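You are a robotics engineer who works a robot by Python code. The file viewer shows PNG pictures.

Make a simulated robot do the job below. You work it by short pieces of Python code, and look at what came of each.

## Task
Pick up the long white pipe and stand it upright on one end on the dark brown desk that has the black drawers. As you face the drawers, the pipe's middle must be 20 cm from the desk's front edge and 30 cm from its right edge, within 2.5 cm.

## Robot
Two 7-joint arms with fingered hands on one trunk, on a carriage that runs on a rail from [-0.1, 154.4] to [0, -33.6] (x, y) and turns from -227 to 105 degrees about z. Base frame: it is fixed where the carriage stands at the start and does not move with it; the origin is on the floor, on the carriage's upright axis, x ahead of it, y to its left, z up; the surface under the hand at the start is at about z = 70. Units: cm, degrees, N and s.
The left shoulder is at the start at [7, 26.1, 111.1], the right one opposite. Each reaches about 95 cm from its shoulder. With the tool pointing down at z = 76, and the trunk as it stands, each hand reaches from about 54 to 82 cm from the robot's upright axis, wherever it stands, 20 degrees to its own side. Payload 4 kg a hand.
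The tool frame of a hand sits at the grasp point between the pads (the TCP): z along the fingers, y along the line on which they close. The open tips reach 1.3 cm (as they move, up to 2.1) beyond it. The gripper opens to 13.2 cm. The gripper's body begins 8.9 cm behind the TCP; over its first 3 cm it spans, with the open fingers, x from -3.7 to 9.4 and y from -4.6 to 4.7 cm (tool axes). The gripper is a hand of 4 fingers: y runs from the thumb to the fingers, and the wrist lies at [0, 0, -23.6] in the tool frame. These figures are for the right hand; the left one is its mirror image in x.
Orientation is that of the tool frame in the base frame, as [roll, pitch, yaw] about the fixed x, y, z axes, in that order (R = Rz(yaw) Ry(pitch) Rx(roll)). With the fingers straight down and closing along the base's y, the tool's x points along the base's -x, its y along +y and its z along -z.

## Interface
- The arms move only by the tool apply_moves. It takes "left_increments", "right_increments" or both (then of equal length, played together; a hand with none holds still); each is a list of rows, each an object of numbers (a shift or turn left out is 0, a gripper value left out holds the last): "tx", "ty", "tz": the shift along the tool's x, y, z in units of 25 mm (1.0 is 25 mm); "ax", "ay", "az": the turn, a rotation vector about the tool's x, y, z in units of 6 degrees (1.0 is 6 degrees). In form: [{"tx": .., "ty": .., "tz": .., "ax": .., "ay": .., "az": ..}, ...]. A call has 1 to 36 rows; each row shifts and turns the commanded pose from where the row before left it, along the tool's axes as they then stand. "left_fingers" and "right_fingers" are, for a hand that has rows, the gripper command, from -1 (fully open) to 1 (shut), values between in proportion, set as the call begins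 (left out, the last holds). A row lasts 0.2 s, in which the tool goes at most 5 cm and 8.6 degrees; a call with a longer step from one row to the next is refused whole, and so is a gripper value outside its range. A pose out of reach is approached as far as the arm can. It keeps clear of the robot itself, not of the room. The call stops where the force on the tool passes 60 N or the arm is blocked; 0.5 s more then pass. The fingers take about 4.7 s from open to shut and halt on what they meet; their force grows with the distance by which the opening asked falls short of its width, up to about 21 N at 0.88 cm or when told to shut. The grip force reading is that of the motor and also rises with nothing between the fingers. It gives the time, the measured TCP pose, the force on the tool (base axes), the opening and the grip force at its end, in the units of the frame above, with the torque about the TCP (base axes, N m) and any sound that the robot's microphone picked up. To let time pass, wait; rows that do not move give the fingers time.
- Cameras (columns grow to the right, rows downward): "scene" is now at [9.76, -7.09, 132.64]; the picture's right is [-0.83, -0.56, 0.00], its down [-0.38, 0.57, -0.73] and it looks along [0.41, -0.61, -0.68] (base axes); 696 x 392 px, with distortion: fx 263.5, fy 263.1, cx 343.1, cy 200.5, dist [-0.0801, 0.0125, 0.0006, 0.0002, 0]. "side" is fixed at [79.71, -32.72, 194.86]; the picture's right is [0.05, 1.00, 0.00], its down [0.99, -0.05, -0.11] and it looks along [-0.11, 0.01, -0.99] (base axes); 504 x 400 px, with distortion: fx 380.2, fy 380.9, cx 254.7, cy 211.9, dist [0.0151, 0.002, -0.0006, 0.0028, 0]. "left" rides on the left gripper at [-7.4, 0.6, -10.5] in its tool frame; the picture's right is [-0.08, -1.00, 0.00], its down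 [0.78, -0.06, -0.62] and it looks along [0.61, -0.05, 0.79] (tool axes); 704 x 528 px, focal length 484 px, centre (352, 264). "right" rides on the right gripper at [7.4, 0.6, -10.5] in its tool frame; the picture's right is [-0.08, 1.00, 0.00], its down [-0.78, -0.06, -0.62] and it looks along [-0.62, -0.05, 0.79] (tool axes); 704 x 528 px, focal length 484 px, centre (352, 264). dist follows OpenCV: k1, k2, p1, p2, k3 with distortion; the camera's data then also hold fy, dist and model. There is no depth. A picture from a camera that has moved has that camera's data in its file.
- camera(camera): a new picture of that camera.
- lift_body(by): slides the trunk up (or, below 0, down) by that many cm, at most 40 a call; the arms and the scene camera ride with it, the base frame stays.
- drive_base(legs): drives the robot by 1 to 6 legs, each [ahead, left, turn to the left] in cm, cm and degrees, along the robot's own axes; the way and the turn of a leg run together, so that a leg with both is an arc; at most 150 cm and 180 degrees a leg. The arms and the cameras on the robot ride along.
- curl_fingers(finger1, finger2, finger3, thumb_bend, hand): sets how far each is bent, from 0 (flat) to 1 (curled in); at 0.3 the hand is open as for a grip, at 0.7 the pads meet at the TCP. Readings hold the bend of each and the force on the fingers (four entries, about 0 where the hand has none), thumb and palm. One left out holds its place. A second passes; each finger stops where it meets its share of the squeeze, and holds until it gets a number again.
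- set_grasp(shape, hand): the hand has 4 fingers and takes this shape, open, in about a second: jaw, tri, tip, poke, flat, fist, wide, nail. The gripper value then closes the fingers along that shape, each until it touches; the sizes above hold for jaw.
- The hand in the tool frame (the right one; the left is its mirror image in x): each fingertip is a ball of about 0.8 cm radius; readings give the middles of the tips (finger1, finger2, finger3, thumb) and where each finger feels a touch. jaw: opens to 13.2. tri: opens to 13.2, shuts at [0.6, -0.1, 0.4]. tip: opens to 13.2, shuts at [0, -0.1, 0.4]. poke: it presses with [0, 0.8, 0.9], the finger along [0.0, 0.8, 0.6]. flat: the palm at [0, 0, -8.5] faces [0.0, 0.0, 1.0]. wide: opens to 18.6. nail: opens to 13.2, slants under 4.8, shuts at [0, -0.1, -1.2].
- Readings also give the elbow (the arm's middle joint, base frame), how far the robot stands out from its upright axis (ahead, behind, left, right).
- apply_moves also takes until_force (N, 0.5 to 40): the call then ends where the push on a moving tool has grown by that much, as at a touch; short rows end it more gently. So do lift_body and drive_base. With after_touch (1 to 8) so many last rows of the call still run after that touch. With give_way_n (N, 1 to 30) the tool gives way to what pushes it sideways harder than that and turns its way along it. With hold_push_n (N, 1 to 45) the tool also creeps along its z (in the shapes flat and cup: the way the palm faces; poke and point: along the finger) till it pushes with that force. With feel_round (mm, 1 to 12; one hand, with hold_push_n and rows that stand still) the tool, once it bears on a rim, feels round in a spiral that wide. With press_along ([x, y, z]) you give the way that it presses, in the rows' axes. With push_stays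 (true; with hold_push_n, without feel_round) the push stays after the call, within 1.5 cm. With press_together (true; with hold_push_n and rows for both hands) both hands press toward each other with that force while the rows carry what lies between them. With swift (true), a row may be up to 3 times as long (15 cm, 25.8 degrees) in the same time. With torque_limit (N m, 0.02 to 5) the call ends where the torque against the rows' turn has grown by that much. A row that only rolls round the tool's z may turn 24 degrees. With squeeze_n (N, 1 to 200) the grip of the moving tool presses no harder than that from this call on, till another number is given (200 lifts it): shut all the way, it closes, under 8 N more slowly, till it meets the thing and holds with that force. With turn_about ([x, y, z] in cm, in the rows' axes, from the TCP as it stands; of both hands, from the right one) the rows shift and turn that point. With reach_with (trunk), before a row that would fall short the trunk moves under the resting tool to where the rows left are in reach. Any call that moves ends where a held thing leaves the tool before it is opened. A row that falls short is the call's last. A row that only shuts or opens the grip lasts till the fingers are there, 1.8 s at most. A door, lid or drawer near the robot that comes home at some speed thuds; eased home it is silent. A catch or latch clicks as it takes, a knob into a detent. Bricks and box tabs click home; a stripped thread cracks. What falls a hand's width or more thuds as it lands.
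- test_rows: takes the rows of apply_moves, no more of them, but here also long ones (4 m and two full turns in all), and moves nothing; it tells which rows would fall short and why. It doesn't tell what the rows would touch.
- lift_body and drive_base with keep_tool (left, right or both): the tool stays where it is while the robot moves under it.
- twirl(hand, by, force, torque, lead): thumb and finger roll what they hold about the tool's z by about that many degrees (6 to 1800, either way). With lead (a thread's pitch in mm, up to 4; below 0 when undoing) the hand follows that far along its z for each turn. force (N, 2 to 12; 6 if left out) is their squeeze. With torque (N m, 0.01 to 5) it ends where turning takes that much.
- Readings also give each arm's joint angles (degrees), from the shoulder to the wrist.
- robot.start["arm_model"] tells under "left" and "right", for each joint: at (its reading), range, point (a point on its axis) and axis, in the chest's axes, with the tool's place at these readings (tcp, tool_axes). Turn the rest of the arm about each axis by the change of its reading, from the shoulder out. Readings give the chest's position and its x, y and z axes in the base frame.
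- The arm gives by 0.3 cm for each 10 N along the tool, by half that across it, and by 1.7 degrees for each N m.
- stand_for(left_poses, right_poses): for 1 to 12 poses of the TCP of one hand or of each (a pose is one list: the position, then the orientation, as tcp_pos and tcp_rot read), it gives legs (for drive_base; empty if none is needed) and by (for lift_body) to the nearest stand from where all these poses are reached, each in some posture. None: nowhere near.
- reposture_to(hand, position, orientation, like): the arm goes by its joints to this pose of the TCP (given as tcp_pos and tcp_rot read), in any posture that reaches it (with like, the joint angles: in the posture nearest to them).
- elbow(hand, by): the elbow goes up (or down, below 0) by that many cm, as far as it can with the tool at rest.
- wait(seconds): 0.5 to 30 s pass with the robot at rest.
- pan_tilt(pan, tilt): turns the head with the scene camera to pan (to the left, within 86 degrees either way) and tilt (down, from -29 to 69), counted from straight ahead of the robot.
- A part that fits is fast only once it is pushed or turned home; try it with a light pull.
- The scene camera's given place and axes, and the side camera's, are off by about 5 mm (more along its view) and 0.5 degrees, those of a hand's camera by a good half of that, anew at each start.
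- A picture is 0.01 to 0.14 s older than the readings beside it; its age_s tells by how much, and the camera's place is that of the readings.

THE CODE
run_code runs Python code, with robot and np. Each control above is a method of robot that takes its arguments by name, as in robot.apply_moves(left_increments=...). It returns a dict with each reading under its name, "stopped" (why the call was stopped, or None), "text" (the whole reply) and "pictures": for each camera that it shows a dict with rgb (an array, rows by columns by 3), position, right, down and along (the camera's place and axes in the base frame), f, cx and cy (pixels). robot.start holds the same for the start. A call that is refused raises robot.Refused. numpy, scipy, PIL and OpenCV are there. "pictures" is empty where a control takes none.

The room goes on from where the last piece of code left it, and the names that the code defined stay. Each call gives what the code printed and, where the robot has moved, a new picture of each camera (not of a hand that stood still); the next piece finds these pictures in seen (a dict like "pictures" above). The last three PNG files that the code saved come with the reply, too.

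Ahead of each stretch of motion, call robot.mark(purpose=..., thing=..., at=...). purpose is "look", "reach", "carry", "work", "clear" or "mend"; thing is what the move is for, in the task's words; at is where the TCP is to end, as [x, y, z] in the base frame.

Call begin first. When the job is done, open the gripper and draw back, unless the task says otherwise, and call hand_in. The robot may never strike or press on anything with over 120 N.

Request:
begin()

```text
The code runs in /workdir/runs/start0.
time_s: 0.0
left_tcp_pos: [48.03, -6.77, 98.43]
left_tcp_rot: [-179.9, 0.0, 180.0]
left_contact_force: [-0.2, 0.6, 0.6]
left_ft_torque: [0.01, -0.01, 0.0]
left_grip_width: 13.2
left_grasp_force: 0.1
left_shape: jaw
left_bend: [0.3, 0.3, 0.3, 0.3]
left_finger forces: [0.1, 0.0, 0.0, 0.0, 0.0, 0.0]
left_fingertips: [[-2.27, 7.36, 0.54], [0.08, 7.43, 0.44], [2.31, 7.39, 0.54], [0.01, -7.73, 0.37]]
left_joint angles: [93.1, 3.2, -75.9, 80.2, -89.3, 104.5, -12.5]
left_elbow: [44.12, 25.38, 113.87]
right_tcp_pos: [34.9, -47.03, 100.72]
right_tcp_rot: [180.0, 0.0, -179.9]
right_contact_force: [-0.3, -0.3, -0.4]
right_ft_torque: [0.01, -0.02, 0.05]
right_grip_width: 13.21
right_grasp_force: 0.0
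right_shape: jaw
right_bend: [0.3, 0.3, 0.3, 0.3]
right_finger forces: [0.1, 0.0, 0.0, 0.0, 0.1, 0.0]
right_fingertips: [[2.3, 7.42, 0.58], [0.01, 7.36, 0.57], [-2.32, 7.36, 0.49], [0.01, -7.54, 0.4]]
right_joint angles: [-3.2, 86.7, 28.8, 115.6, -81.5, 114.4, 116.5]
right_elbow: [9.72, -63.16, 110.35]
trunk travel left (down, up): [-58.8, 35.2]
robot x, y, heading: [0.07, 0.31, -0.3]
stands out: [58.7, 21.8, 175.4, 70.2]
chest position: [0.0, 0.01, 111.16]
chest axes: [[1.0, 0.0, 0.0], [0.0, 1.0, 0.0], [0.0, 0.0, 1.0]]
head pan, tilt: [-56.1, 43.0]
at 0 s; pictures: scene, right, left, side
```

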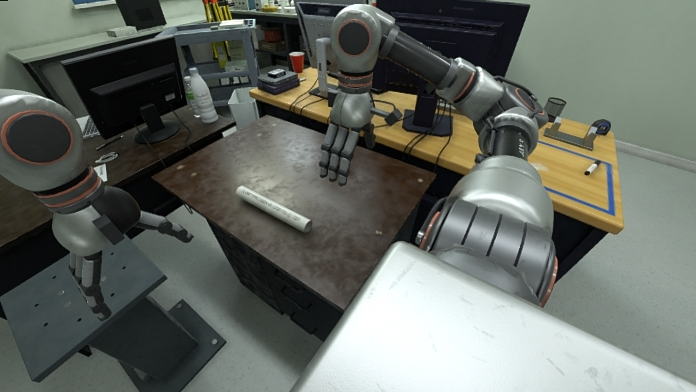

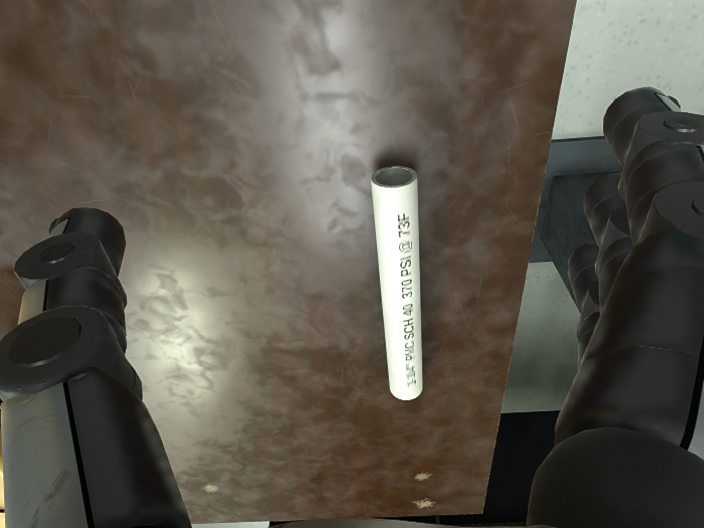

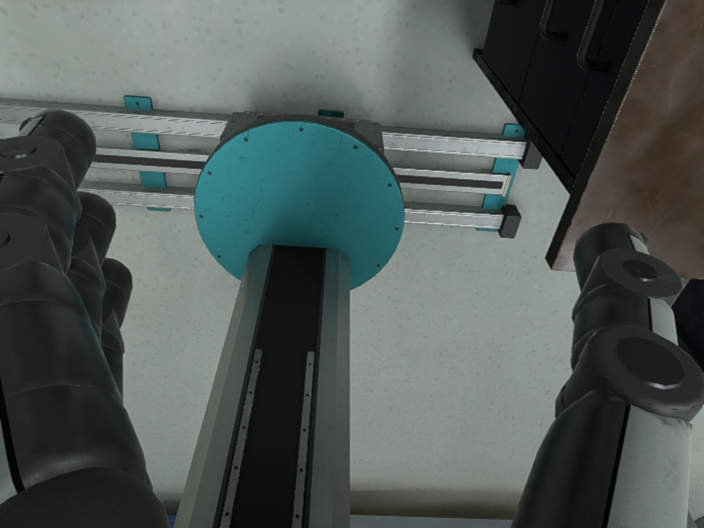

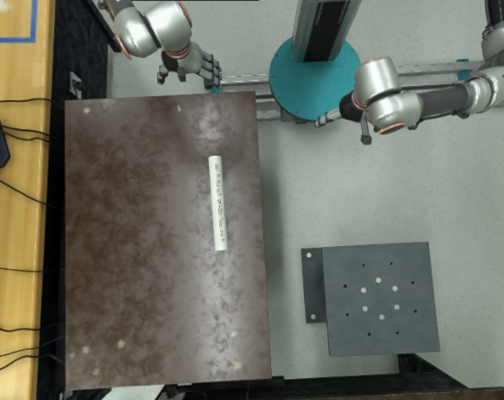

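```python
import numpy as np, cv2, json
from PIL import Image
S=robot.start
print(S.keys())
for k,p in S['pictures'].items():
    print(k,{a:(b if a!='rgb' else b.shape) for a,b in p.items()})
print(S['arm_model'])
def save(img,name,scale=2,box=None):
    if box is not None:
        img=img[box[1]:box[3],box[0]:box[2]]
    im=cv2.resize(img,None,fx=scale,fy=scale,interpolation=cv2.INTER_CUBIC)
    Image.fromarray(im).save(name)
P0=S['pictures']
save(P0['scene']['rgb'],'scene.png',2.5)
save(P0['side']['rgb'],'side.png',3)
save(P0['left']['rgb'],'left.png',2)
```

```text
dict_keys(['stopped', 'text', 'time_s', 'left_tcp_pos', 'left_tcp_rot', 'left_contact_force', 'left_ft_torque', 'left_grip_width', 'left_grasp_force', 'left_shape', 'left_bend', 'left_finger forces', 'left_fingertips', 'left_joint angles', 'left_elbow', 'right_tcp_pos', 'right_tcp_rot', 'right_contact_force', 'right_ft_torque', 'right_grip_width', 'right_grasp_force', 'right_shape', 'right_bend', 'right_finger forces', 'right_fingertips', 'right_joint angles', 'right_elbow', 'trunk travel left (down, up)', 'robot x, y, heading', 'stands out', 'chest position', 'chest axes', 'head pan, tilt', 'pictures', 'arm_model'])
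scene {'position': array([  9.76,  -7.09, 132.64]), 'right': array([-0.8305, -0.5571,  0.    ]), 'down': array([-0.38  ,  0.5664, -0.7313]), 'along': array([ 0.4074, -0.6073, -0.6821]), 'f': 263.5, 'cx': 343.1, 'cy': 200.5, 'fy': 263.1, 'dist': array([-0.0801,  0.0125,  0.0006,  0.0002,  0.    ]), 'model': 'radial', 'age_s': 0.128, 'rgb': (392, 696, 3)}
right {'position': array([ 27.59, -46.51, 111.34]), 'right': array([ 7.640e-02,  9.971e-01, -2.000e-04]), 'down': array([ 0.7848, -0.06  ,  0.6168]), 'along': array([ 0.6151, -0.0473, -0.7871]), 'f': 483.5, 'cx': 352.0, 'cy': 264.0, 'age_s': 0.119, 'rgb': (528, 704, 3)}
left {'position': array([ 55.32,  -6.18, 109.13]), 'right': array([ 7.710e-02, -9.971e-01, -4.000e-04]), 'down': array([-0.7853, -0.0609,  0.6161]), 'along': array([-0.6143, -0.0473, -0.7877]), 'f': 483.5, 'cx': 352.0, 'cy': 264.0, 'age_s': 0.118, 'rgb': (528, 704, 3)}
side {'position': array([ 79.71, -32.72, 194.86]), 'right': array([0.0532, 0.9986, 0.    ]), 'down': array([ 0.9929, -0.0529, -0.1063]), 'along': array([-0.1061,  0.0057, -0.9943]), 'f': 380.2, 'cx': 254.7, 'cy': 211.9, 'fy': 380.9, 'dist': array([ 0.0151,  0.002 , -0.0006,  0.0028,  0.    ]), 'model': 'radial', 'age_s': 0.127, 'rgb': (400, 504, 3)}
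{'left': {'at': [93.07, 3.21, -75.94, 80.23, -89.34, 104.55, -12.48], 'range': [[-66.0, 170.0], [-23.0, 147.0], [-147.0, 147.0], [2.0, 144.0], [-164.0, 164.0], [-115.0, 115.0], [-172.0, 172.0]], 'point': [[7.0, 18.79, 0.0], [7.0, 26.1, 0.0], [18.15, 26.73, 0.6], [44.28, 25.16, 2.76], [49.55, 15.85, 5.45], [47.94, -6.78, 11.09], [47.94, -6.78, 5.59]], 'axis': [[0.0, -1.0, 0.0], [-0.0536, 0.0, 0.9986], [-0.997, -0.0561, -0.0535], [0.0656, -0.2426, -0.9679], [-0.2098, 0.945, -0.2511], [0.9762, 0.2167, -0.0001], [0.0001, -0.0001, 1.0]], 'slides': [False, False, False, False, False, False, False], 'tcp': [47.94, -6.78, -12.54], 'tool_axes': [[-1.0, -0.0005, 0.0001], [-0.0005, 1.0, 0.0001], [-0.0001, 0.0001, -1.0]]}, 'right': {'at': [-3.23, 86.7, 28.83, 115.61, -81.49, 114.42, 116.46], 'range': [[-66.0, 170.0], [-23.0, 147.0], [-147.0, 147.0], [2.0, 144.0], [-164.0, 164.0], [-115.0, 115.0], [-172.0, 172.0]], 'point': [[7.0, -18.8, 0.0], [7.0, -26.11, 0.0], [6.96, -37.26, -0.64], [9.71, -63.39, -0.79], [19.53, -61.95, 4.01], [34.94, -47.02, 13.3], [34.94, -47.02, 7.8]], 'axis': [[0.0, -1.0, 0.0], [-0.9984, 0.0, 0.0564], [-0.0032, -0.9983, -0.0574], [-0.4321, -0.0504, 0.9004], [0.8146, 0.4065, 0.4137], [-0.4465, 0.8948, 0.0001], [0.0002, 0.0002, -1.0]], 'slides': [False, False, False, False, False, False, False], 'tcp': [34.95, -47.02, -10.33], 'tool_axes': [[-1.0, -0.0012, -0.0002], [-0.0012, 1.0, 0.0002], [0.0002, 0.0002, -1.0]]}}
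at 0 s; pictures: scene.png, side.png, left.png
```

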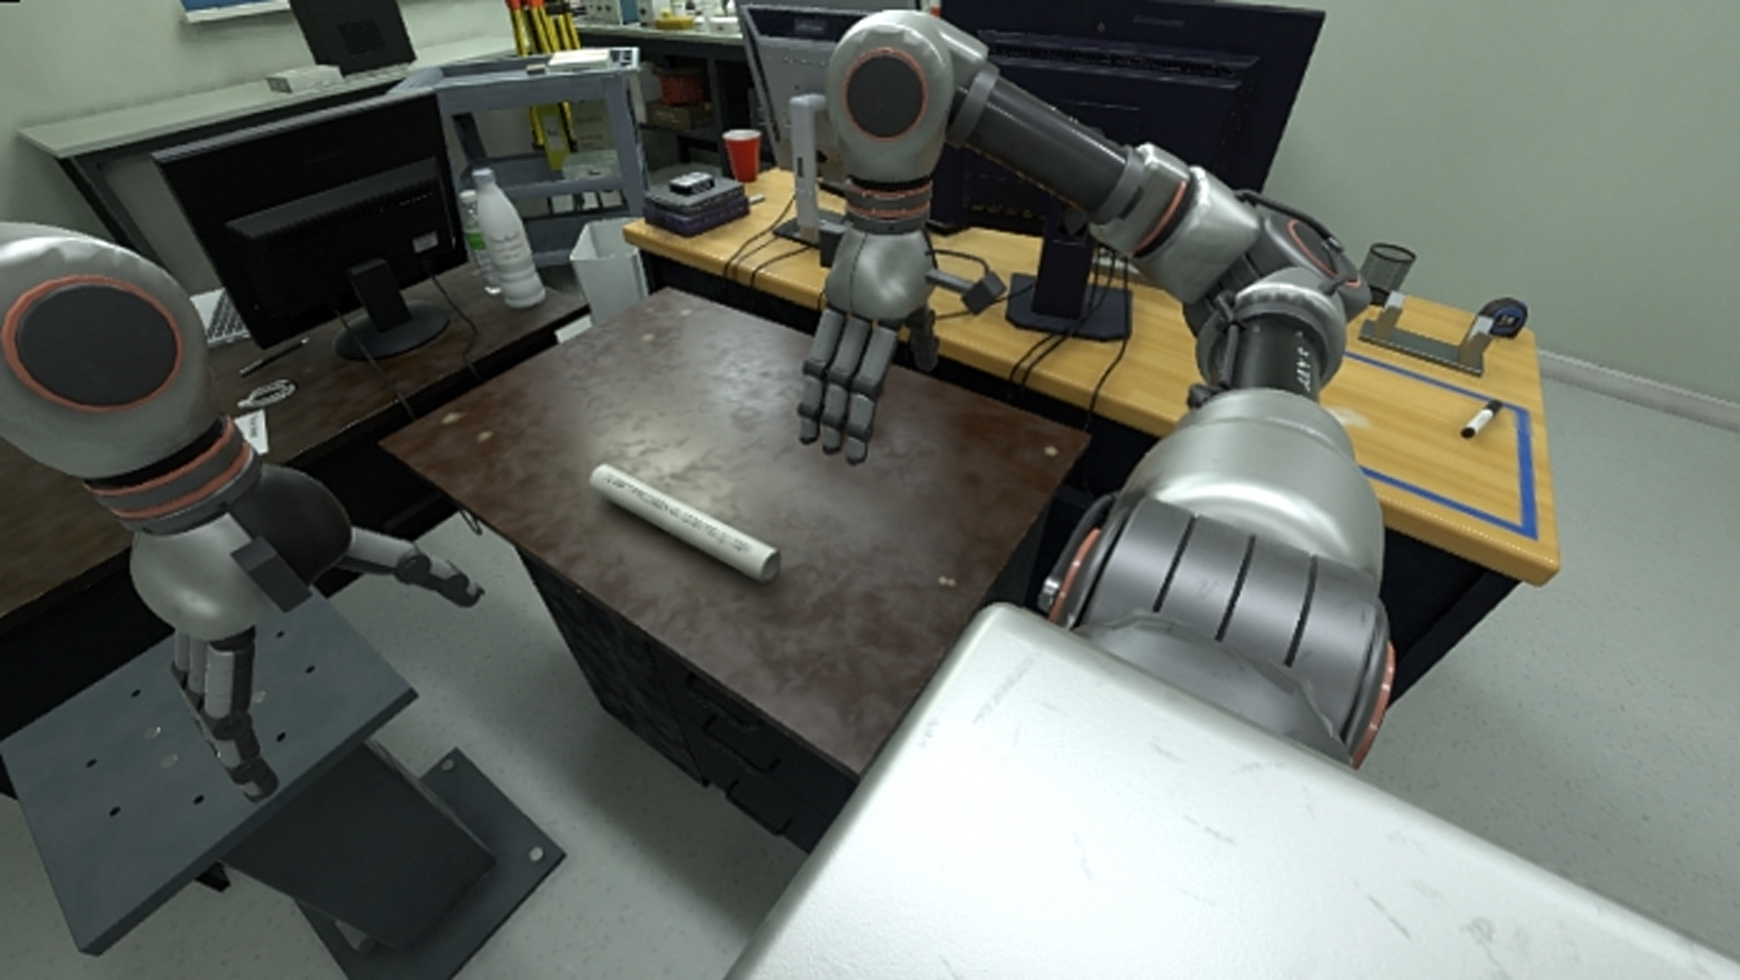

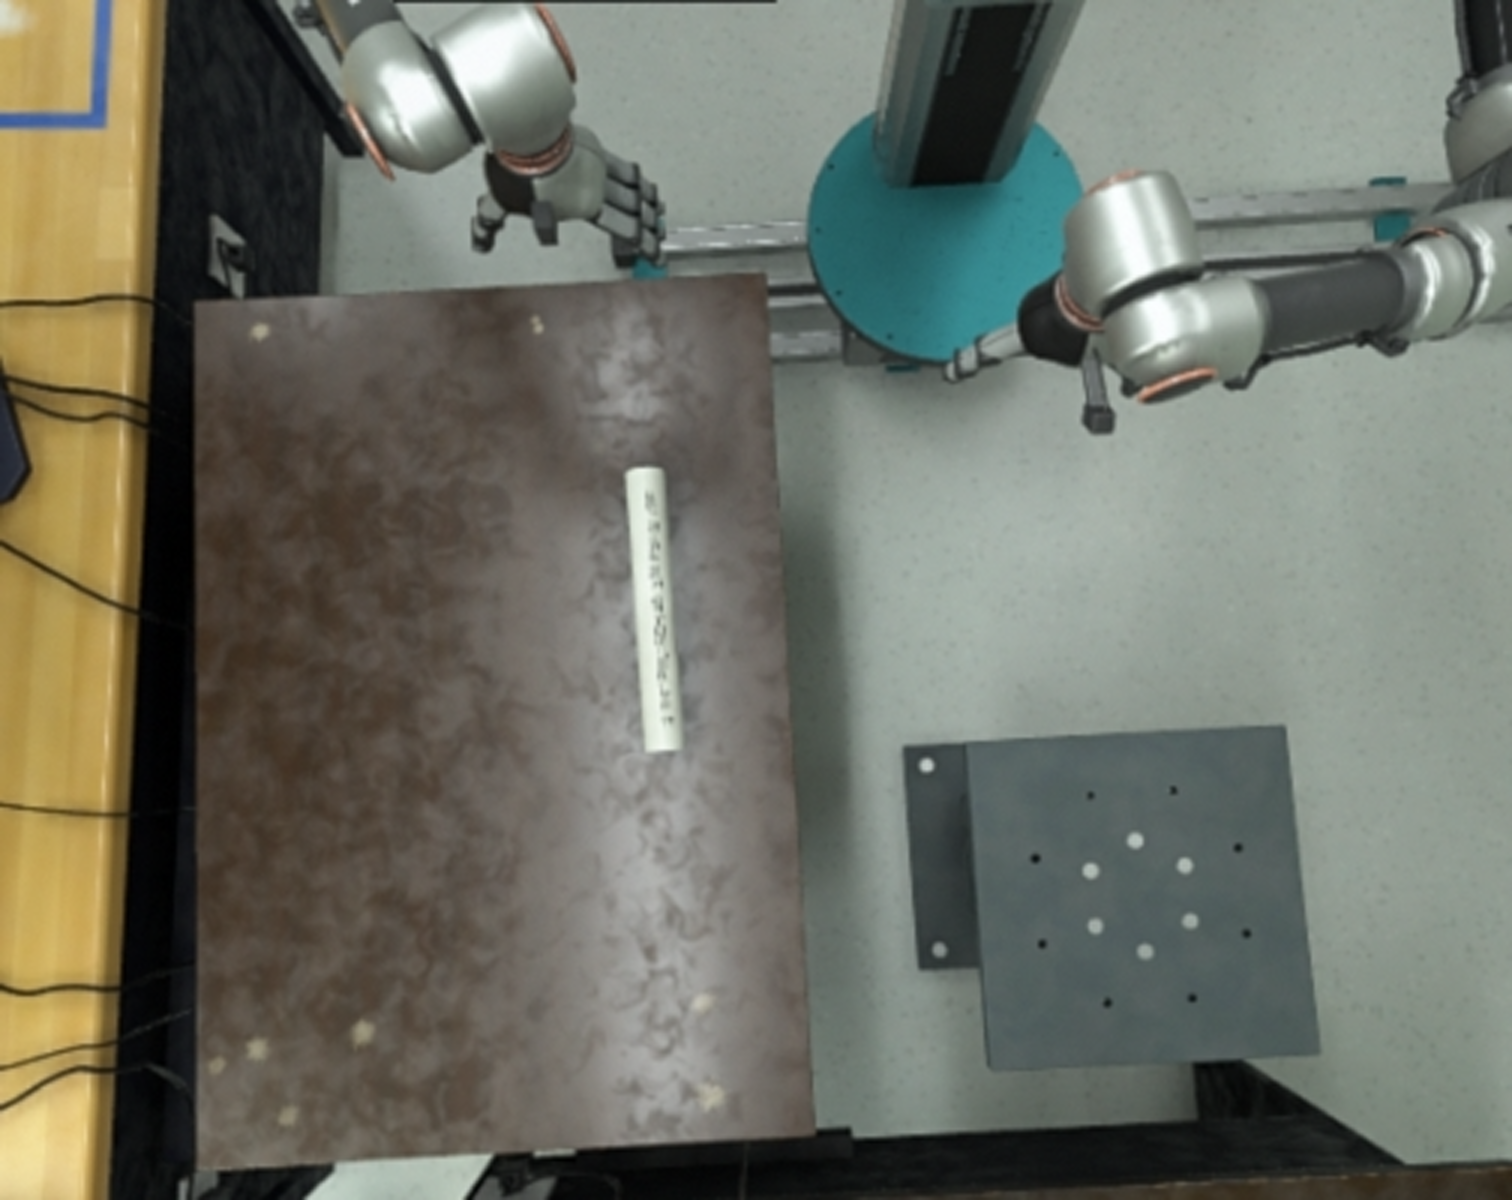

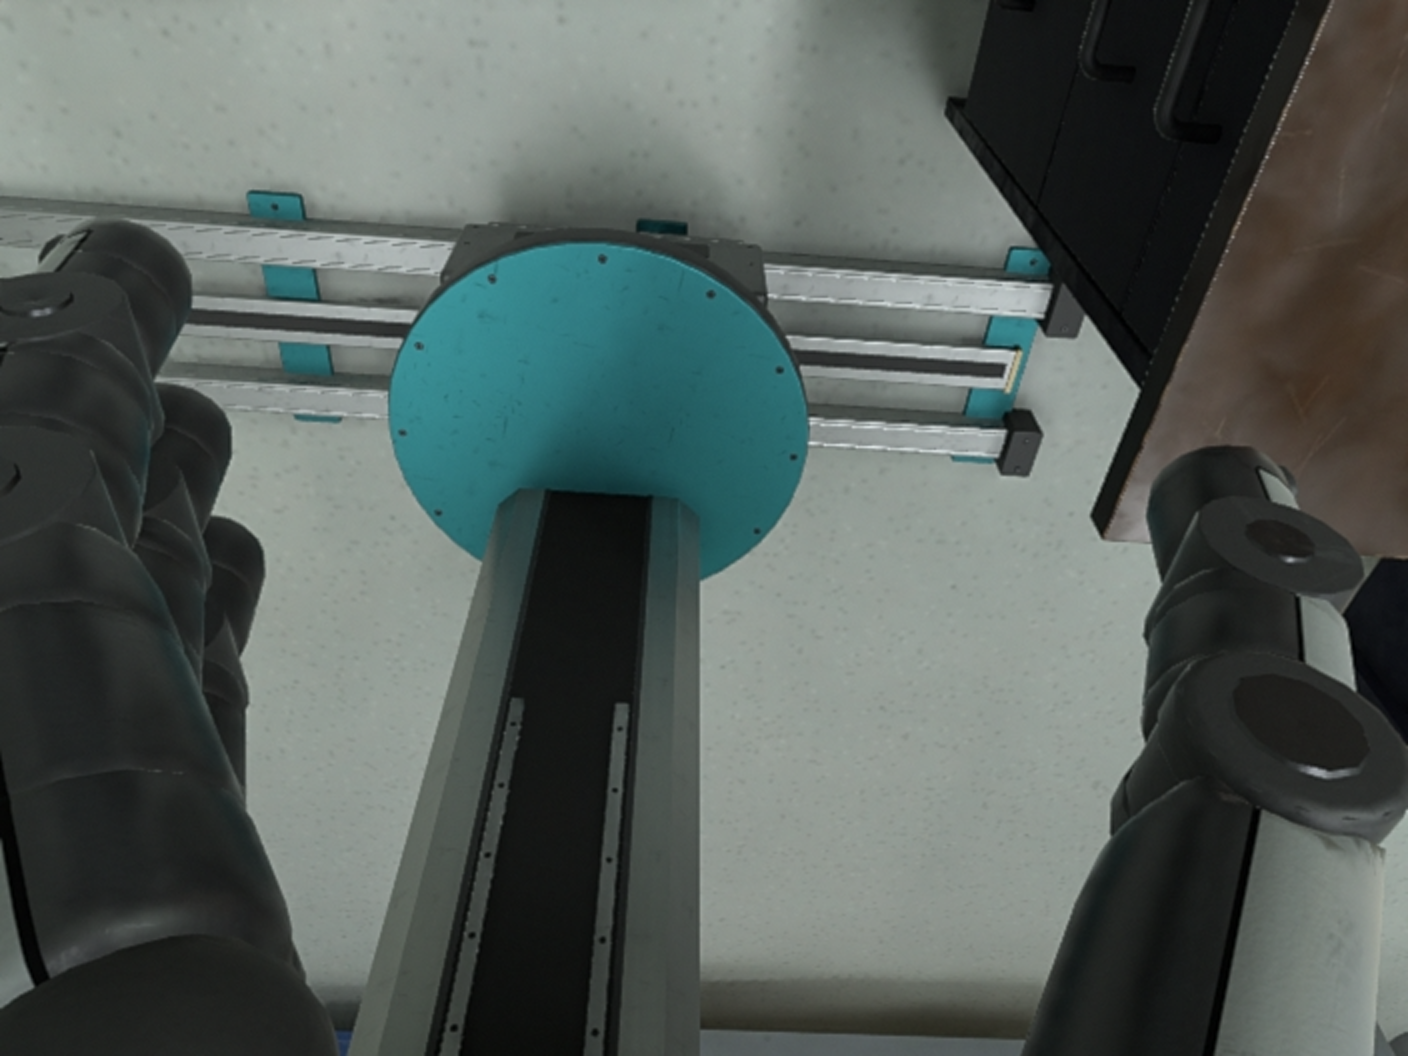

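```python
def Kd(p):
    K=np.array([[p['f'],0,p['cx']],[0,p.get('fy',p['f']),p['cy']],[0,0,1.]])
    d=np.array(p.get('dist',np.zeros(5)),float)
    return K,d
def Rc(p):
    return np.array([p['right'],p['down'],p['along']],float)
def ray(p,u,v):
    K,d=Kd(p)
    n=cv2.undistortPointsIter(np.array([[[u,v]]],float),K,d,None,None,(cv2.TERM_CRITERIA_COUNT|cv2.TERM_CRITERIA_EPS,100,1e-9))[0,0]
    r=Rc(p).T@np.array([n[0],n[1],1.])
    return np.array(p['position'],float),r/np.linalg.norm(r)
def onz(p,u,v,z):
    o,r=ray(p,u,v); return o+r*(z-o[2])/r[2]
def proj(p,X):
    X=np.atleast_2d(np.array(X,float)); K,d=Kd(p)
    c=(X-np.array(p['position']))@Rc(p).T
    uv,_=cv2.projectPoints(c,np.zeros(3),np.zeros(3),K,d)
    return uv[:,0,:]
def tri(obs):
    A=np.zeros((3,3));b=np.zeros(3);rs=[]
    for p,u,v in obs:
        o,r=ray(p,u,v);M=np.eye(3)-np.outer(r,r);A+=M;b+=M@o;rs.append((o,M))
    X=np.linalg.solve(A,b)
    return X,[round(float(np.linalg.norm(M@(X-o))),2) for o,M in rs]
sc,sd,lf,rt=P0['scene'],P0['side'],P0['left'],P0['right']
def s(u,v,k): return ((u+.5)/k-.5,(v+.5)/k-.5)
np.set_printoptions(precision=2,suppress=True)
print('front right',tri([(sd,*s(766,273,3)),(lf,*s(1103,540,2))]))
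print('back right',tri([(sd,*s(194,300,3)),(sc,*s(1089,437,2.5))]))
print('front left',tri([(sd,*s(816,1135,3)),(sc,*s(380,443,2.5)),(rt,485,513)]))
print('back left',tri([(sd,*s(197,1170,3)),(sc,*s(668,288,2.5))]))
print('spot1',tri([(sd,*s(260,331,3)),(sc,*s(1050,450,2.5))]))
print('spot2',tri([(sd,*s(537,323,3)),(sc,*s(947,581,2.5))]))
print('spot3',tri([(sd,*s(702,1002,3)),(sc,*s(485,436,2.5)),(rt,422,477)]))
print('spot4',tri([(sd,*s(711,1097,3)),(sc,*s(451,418,2.5)),(rt,424,504)]))
print('spot5',tri([(sd,*s(362,1032,3)),(sc,*s(648,338,2.5)),(rt,210,488)]))
for z in (69,70,71):
    print(z,[onz(sd,*s(*q,3),z) for q in [(766,273),(194,300),(816,1135),(197,1170)]], onz(lf,*s(1103,540,2),z), onz(rt,485,513,z), onz(rt,577,0,z))
print('pipe',onz(sd,*s(645,468,3),72.1),onz(sd,*s(664,750,3),72.1),onz(rt,394.5,177,72.1))
save(rt['rgb'],'right.png',2)
save(sc['rgb'],'scene.png',5,(130,90,460,340))
```

```text
front right (array([ 24.63, -29.78,  68.92]), [0.18, 0.18])
back right (array([ 25.13, -94.25,  70.97]), [0.01, 0.01])
front left (array([118.44, -30.03,  70.62]), [0.64, 1.1, 0.66])
back left (array([118.44, -94.48,  71.11]), [0.68, 0.68])
spot1 (array([ 29.01, -86.93,  71.32]), [0.27, 0.27])
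spot2 (array([ 29.76, -55.86,  71.25]), [0.18, 0.18])
spot3 (array([104.58, -41.17,  70.76]), [0.47, 0.67, 0.33])
spot4 (array([114.25, -40.75,  70.64]), [0.52, 0.8, 0.43])
spot5 (array([105.71, -77.01,  70.71]), [0.37, 0.82, 0.55])
69 [array([ 24.49, -29.71,  69.  ]), array([ 24.27, -95.22,  69.  ]), array([119.4, -29.5,  69. ]), array([119.41, -94.89,  69.  ])] [ 24.89 -29.78  69.  ] [121.4  -28.83  69.  ] [ 35.96 -29.58  69.  ]
70 [array([ 24.93, -29.73,  70.  ]), array([ 24.71, -94.73,  70.  ]), array([119.09, -29.53,  70.  ]), array([119.09, -94.39,  70.  ])] [ 25.65 -29.19  70.  ] [119.19 -29.25  70.  ] [ 35.76 -29.98  70.  ]
71 [array([ 25.37, -29.75,  71.  ]), array([ 25.15, -94.23,  71.  ]), array([118.77, -29.55,  71.  ]), array([118.78, -93.9 ,  71.  ])] [ 26.41 -28.6   71.  ] [116.97 -29.66  71.  ] [ 35.56 -30.38  71.  ]
pipe [ 47.31 -44.23  72.1 ] [ 78.2  -43.49  72.1 ] [ 48.59 -44.28  72.1 ]
at 0 s; pictures: right.png, scene.png
```

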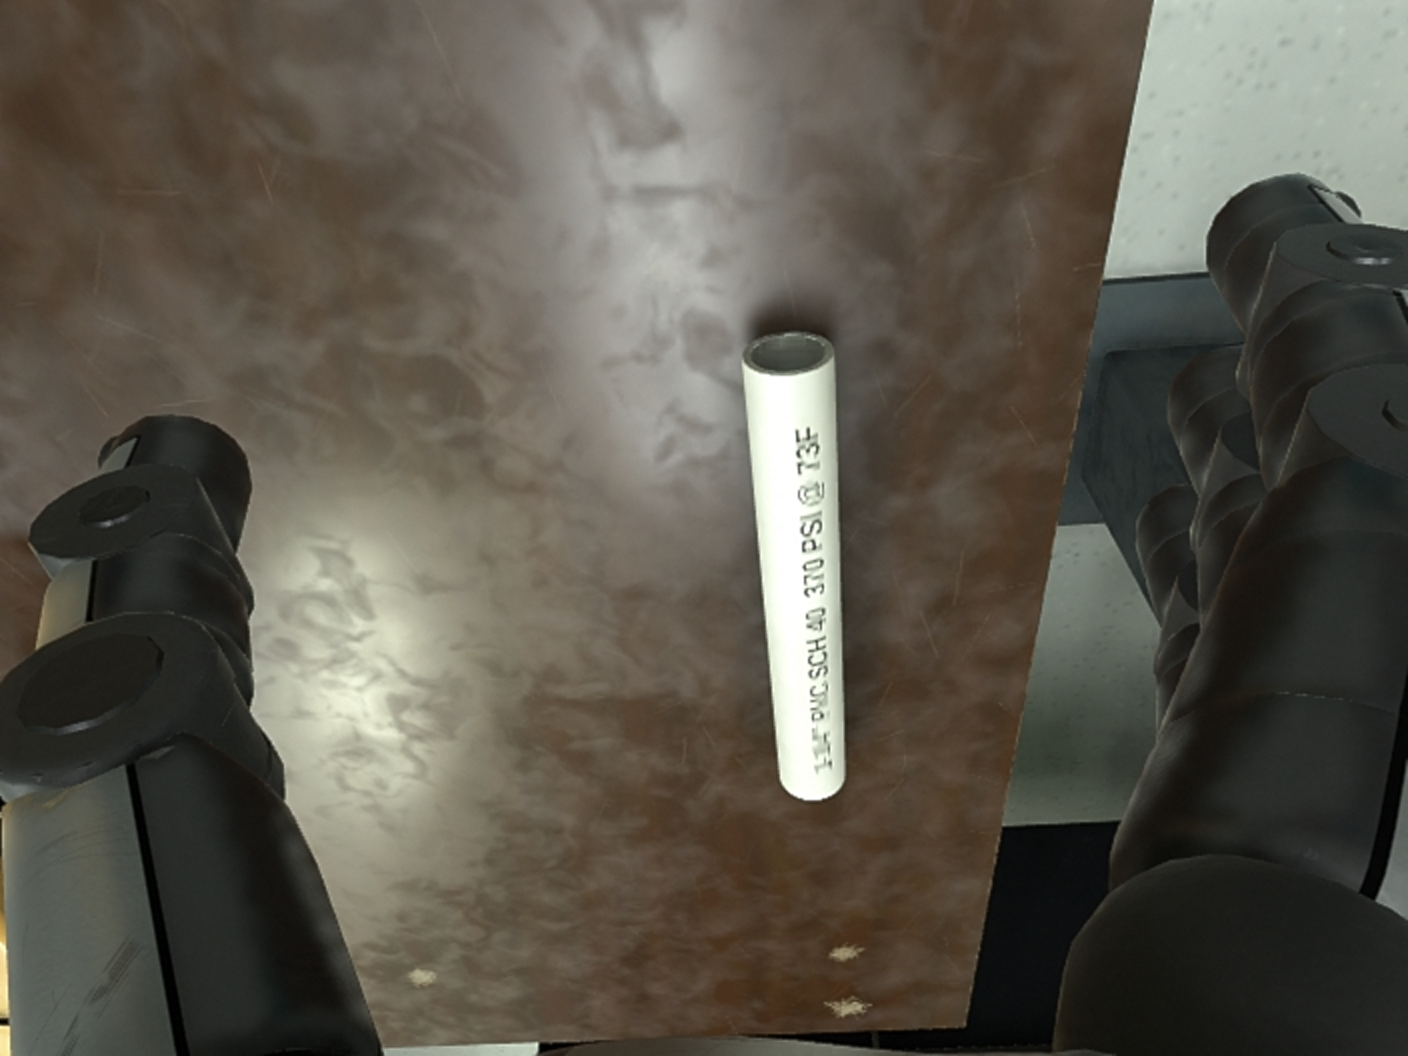

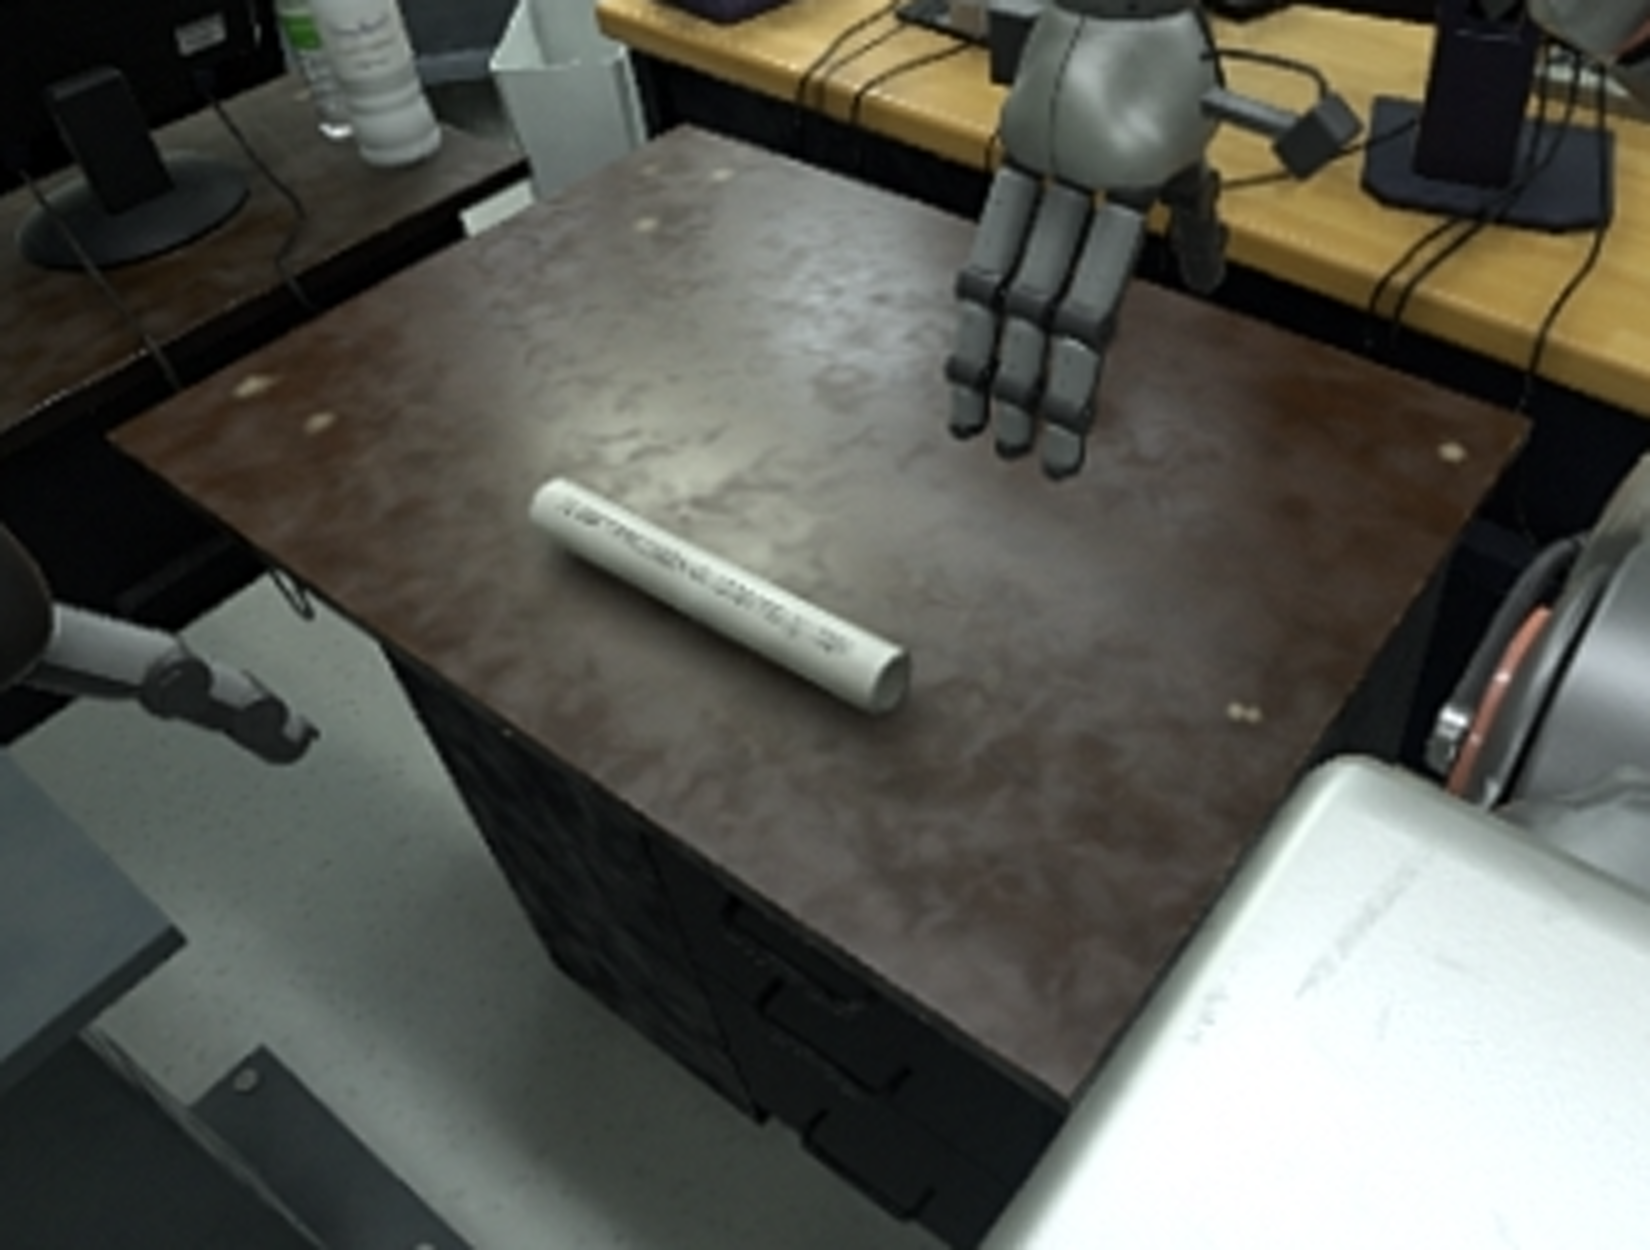

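```python
from scipy.spatial.transform import Rotation as Rot, Slerp
from scipy.optimize import least_squares
def RM(rpy): return Rot.from_euler('xyz',rpy,degrees=True).as_matrix()
def RPY(R): return Rot.from_matrix(R).as_euler('xyz',degrees=True)
def Rz(a): return Rot.from_euler('z',a,degrees=True).as_matrix()
def Ry(a): return Rot.from_euler('y',a,degrees=True).as_matrix()
RD=np.diag([-1.,1,-1])
def pose(r): return np.array(r['right_tcp_pos'],float),RM(r['right_tcp_rot'])
def to_rows(p,R,poses):
    rows=[]
    for q,Q in poses:
        t=R.T@(q-p)/2.5; a=np.degrees(Rot.from_matrix(R.T@Q).as_rotvec())/6
        rows.append(dict(tx=float(t[0]),ty=float(t[1]),tz=float(t[2]),ax=float(a[0]),ay=float(a[1]),az=float(a[2])))
        p,R=q,Q
    return rows
AM=S['arm_model']['right']
def fk(q,chest=np.array([0,0.01,111.16])):
    R=np.eye(3);t=np.zeros(3);pts=[];axs=[]
    for i in range(7):
        a=np.array(AM['axis'][i]);a=a/np.linalg.norm(a);c=np.array(AM['point'][i])
        pts.append(R@c+t+chest);axs.append(R@a)
        Ri=Rot.from_rotvec(a*np.radians(q[i]-AM['at'][i])).as_matrix()
        t=t+R@(c-Ri@c);R=R@Ri
    return R@np.array(AM['tcp'])+t+chest,R@np.array(AM['tool_axes']).T,np.array(pts),np.array(axs)
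lo,hi=np.array(AM['range']).T
def ik(p,R,q0):
    def f(q):
        a,A,_,_=fk(q)
        return np.r_[a-p,np.degrees(Rot.from_matrix(A@R.T).as_rotvec())*.5,(q-q0)*0.01]
    r=least_squares(f,np.clip(q0,lo+.01,hi-.01),bounds=(lo,hi))
    return r.x,np.linalg.norm(r.fun[:6])
p0,R0=pose(S)
print('housing end',onz(sd,*s(370,140,3),124.5))
pg=np.array([65.3,-43.8,72.6]);Rg=Rz(1.4)@RD
for yaw in (0,15,30):
    q=np.array(S['right_joint angles'],float)
    path=[(p0+(pg-p0)*u,Rg) for u in np.linspace(.1,1,10)]
    for a,A in path: q,e=ik(a,A,q)
    print('grasp',q,e,fk(q)[2][3])
    pe=np.array([55.4,-49.6,91])
    path2=[(pg+(pe-pg)*np.array([u,u,min(1,u*1.5)]),Rz(1.4+(yaw-1.4)*u)@Ry(-90*u)@RD) for u in np.linspace(.05,1,20)]
    for i,(a,A) in enumerate(path2):
        q,e=ik(a,A,q)
        if i%4==3: print('  ',yaw,q,round(e,2),'elbow',fk(q)[2][3],'ax6',fk(q)[3][5])
    print(robot.test_rows(right_increments=to_rows(p0,R0,path+path2))['text'])
```

```text
housing end [ 38.57 -56.24 124.5 ]
grasp [-66.   147.     5.5   72.84 -26.12  38.11  80.18] 3.6219560167643903 [ 36.96 -46.14 121.08]
   0 [-56.28 142.47   1.13  85.97 -32.1   19.69  83.32] 0.0 elbow [ 33.35 -48.75 124.97] ax6 [0.09 1.   0.04]
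   0 [-42.45 138.71 -10.12 102.37 -39.61  -4.36  86.62] 0.0 elbow [ 27.93 -51.1  129.46] ax6 [0.03 1.   0.03]
   0 [-32.4  134.94 -20.81 113.43 -43.92 -27.31  84.17] 0.0 elbow [ 23.15 -53.26 131.14] ax6 [0.05 1.   0.08]
   0 [-31.94 124.97 -24.98 116.92 -50.95 -49.59  78.41] 0.0 elbow [ 20.13 -57.39 126.85] ax6 [0.06 0.98 0.19]
   0 [-40.96 111.39 -18.59 112.36 -62.89 -66.98  74.47] 0.0 elbow [ 17.54 -61.15 118.77] ax6 [0.   0.96 0.27]
right hand would fall short: row 10 (row 10: joint 1, 2 at its end (1 is at the shoulder); short by 4.0 cm and 0.0 degrees; another posture of the arm reaches the last pose; with reach_with the robot looks for a place from which the rows are in reach)
right fingertips at the last pose, as now bent (base frame): [[56.0, -42.2, 88.8], [56.0, -42.2, 91.1], [56.0, -42.2, 93.4], [55.9, -57.1, 91.1]]
grasp [-66.   147.     5.5   72.84 -26.12  38.11  80.18] 3.6219560167643903 [ 36.96 -46.14 121.08]
   15 [-56.54 141.15   2.31  85.51 -32.52  20.57  79.77] 0.0 elbow [ 33.   -49.37 124.58] ax6 [0.1  0.99 0.05]
   15 [-42.11 131.7   -5.69 100.28 -42.6    1.01  78.71] 0.0 elbow [ 25.78 -54.13 127.28] ax6 [0.04 0.99 0.12]
   15 [-25.72 117.72 -14.67 108.19 -54.3  -10.66  74.22] 0.0 elbow [ 16.95 -59.45 124.82] ax6 [-0.    0.98  0.22]
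   15 [ -7.45 104.21 -28.8  107.76 -82.43 -20.6   87.16] 0.01 elbow [ 10.72 -62.59 118.41] ax6 [-0.2   0.98  0.05]
   15 [ -7.89  97.98 -34.65 102.23 -97.18 -43.39  94.81] 0.0 elbow [ 10.02 -63.24 114.18] ax6 [-0.26  0.96 -0.08]
right hand would fall short: row 10 (row 10: joint 1, 2 at its end (1 is at the shoulder); short by 4.0 cm and 0.0 degrees; another posture of the arm reaches the last pose; with reach_with the robot looks for a place from which the rows are in reach)
right fingertips at the last pose, as now bent (base frame): [[54.0, -42.3, 88.8], [54.0, -42.3, 91.1], [54.0, -42.3, 93.4], [57.8, -56.7, 91.1]]
grasp [-66.   147.     5.5   72.84 -26.12  38.11  80.18] 3.6219560167643903 [ 36.96 -46.14 121.08]
   30 [-56.85 139.88   3.51  85.02 -32.87  21.52  76.18] 0.0 elbow [ 32.67 -49.96 124.18] ax6 [0.11 0.99 0.07]
   30 [-42.67 125.06  -0.54  98.07 -44.2    6.98  69.9 ] 0.0 elbow [ 23.79 -56.61 124.75] ax6 [0.06 0.98 0.2 ]
   30 [-19.86 100.33  -7.55 103.25 -55.57   8.24  56.67] 0.01 elbow [ 12.05 -62.83 116.  ] ax6 [0.04 0.89 0.44]
   30 [ 121.44  100.23 -147.    116.11   23.45    3.46  -41.37] 0.22 elbow [  4.16 -63.07 106.33] ax6 [ 0.49 -0.51  0.71]
   30 [ 111.39   97.64 -147.    112.36   55.44   32.5   -76.12] 0.01 elbow [  4.92 -63.25 107.51] ax6 [ 0.49 -0.84  0.24]
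right hand would fall short: row 10 (row 10: joint 1, 2 at its end (1 is at the shoulder); short by 4.0 cm and 0.0 degrees; another posture of the arm reaches the last pose; with reach_with the robot looks for a place from which the rows are in reach)
right fingertips at the last pose, as now bent (base frame): [[52.2, -42.9, 88.8], [52.2, -42.9, 91.1], [52.2, -42.9, 93.4], [59.6, -55.9, 91.1]]
at 0 s; pictures: scene, side
```

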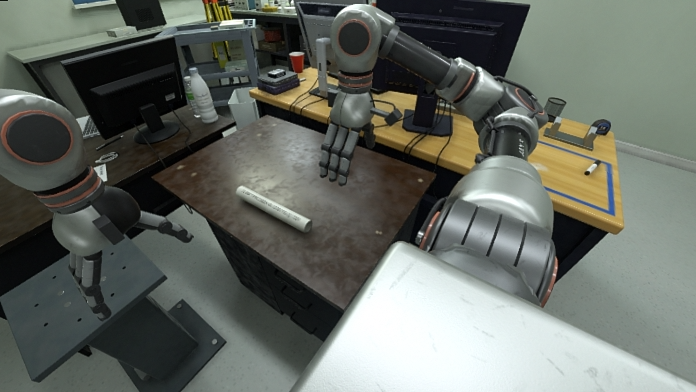

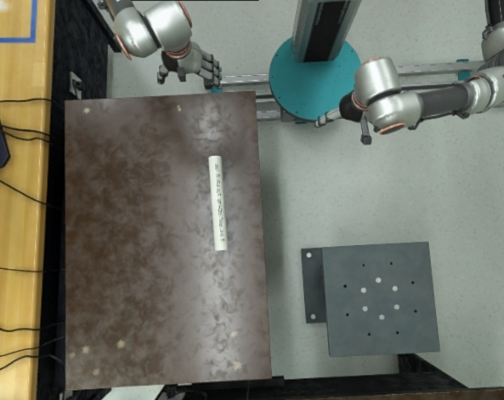

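```python
def bez(P,u):
    P=[np.array(x,float) for x in P]
    while len(P)>1: P=[a*(1-u)+b*u for a,b in zip(P[:-1],P[1:])]
    return P[0]
qs=np.array(S['right_joint angles'],float)
pg=np.array([64.8,-43.8,72.6]); pp=pg+[0,0,10]
for c in ([50,-45,92],[42,-46,88],[36,-46,85],[35,-42,85],[40,-38,88]):
    path=[(bez([p0,c,pp],u),Rg) for u in np.linspace(0,1,21)[1:]]+[(pp+(pg-pp)*u,Rg) for u in (.33,.66,1)]
    q=qs.copy()
    for a,A in path: q,e=ik(a,A,q)
    print(c,q,round(e,2),fk(q)[2][3])
    print('   ',robot.test_rows(right_increments=to_rows(p0,R0,path))['text'][:200])
for seed in ([40,45,-20,85,-60,70,100],[60,45,-40,85,-60,70,100],[80,45,-70,85,-60,70,100],[100,45,-100,85,-60,70,100]):
    q,e=ik(pp,Rg,np.array(seed,float))
    tr=np.array([fk(qs+(q-qs)*u)[0] for u in np.linspace(0,1,11)])
    d=(pp-p0)/np.linalg.norm(pp-p0); dev=(tr-p0)-np.outer((tr-p0)@d,d)
    print(q,round(e,2),'elbow',fk(q)[2][3],'dev',np.linalg.norm(dev,axis=1).max(),tr[5],tr[:,2].min())
r=robot.test_rows(right_increments=to_rows(p0,R0,path)); print(r.keys())
```

```text
[50, -45, 92] [-66.   147.     5.35  73.17 -26.23  38.06  80.31] 3.31 [ 36.96 -46.15 121.08]
    right hand would fall short: row 22, 23 (row 22: joint 1, 2 at its end (1 is at the shoulder); short by 2.3 cm and 0.0 degrees; another posture of the arm reaches the last pose; with reach_with the ro
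[42, -46, 88] [-66.   147.     5.35  73.17 -26.23  38.06  80.31] 3.31 [ 36.96 -46.15 121.08]
    right hand would fall short: row 22, 23 (row 22: joint 1, 2 at its end (1 is at the shoulder); short by 2.3 cm and 0.0 degrees; another posture of the arm reaches the last pose; with reach_with the ro
[36, -46, 85] [-66.   147.     5.35  73.17 -26.23  38.06  80.31] 3.31 [ 36.96 -46.15 121.08]
    right hand would fall short: row 22, 23 (row 22: joint 1, 2 at its end (1 is at the shoulder); short by 2.3 cm and 0.0 degrees; another posture of the arm reaches the last pose; with reach_with the ro
[35, -42, 85] [-66.   147.     5.35  73.17 -26.23  38.06  80.31] 3.31 [ 36.96 -46.15 121.08]
    right hand would fall short: row 22, 23 (row 22: joint 1, 2 at its end (1 is at the shoulder); short by 2.3 cm and 0.0 degrees; another posture of the arm reaches the last pose; with reach_with the ro
[40, -38, 88] [-66.   147.     5.35  73.17 -26.23  38.06  80.31] 3.31 [ 36.96 -46.15 121.08]
    right hand would fall short: row 22, 23 (row 22: joint 1, 2 at its end (1 is at the shoulder); short by 2.3 cm and 0.0 degrees; another posture of the arm reaches the last pose; with reach_with the ro
[  66.85   47.16  -52.96   61.74 -113.16   99.08   96.22] 0.02 elbow [ 32.72 -51.71 102.21] dev 4.908008928100395 [ 49.03 -49.24  88.66] 82.46152533005008
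[  73.82   49.39  -67.56   61.12 -103.98   93.54   97.84] 0.02 elbow [ 32.74 -52.49 104.93] dev 3.915991555719789 [ 49.12 -47.33  88.18] 82.21415063004616
[ 85.45  50.62 -90.43  60.76 -90.58  85.13  98.78] 0.01 elbow [ 32.98 -52.91 109.06] dev 5.461034028458842 [ 49.19 -43.92  87.27] 81.64905901598274
[  97.68   49.06 -114.64   61.1   -76.17   76.15   97.86] 0.01 elbow [ 33.5  -52.38 113.4 ] dev 9.67932339214979 [ 49.03 -39.45  86.16] 80.7504635972532
dict_keys(['stopped', 'text', 'right hand would fall short', 'right fingertips at the last pose, as now bent (base frame)', 'pictures'])
at 0 s; pictures: scene, side
```

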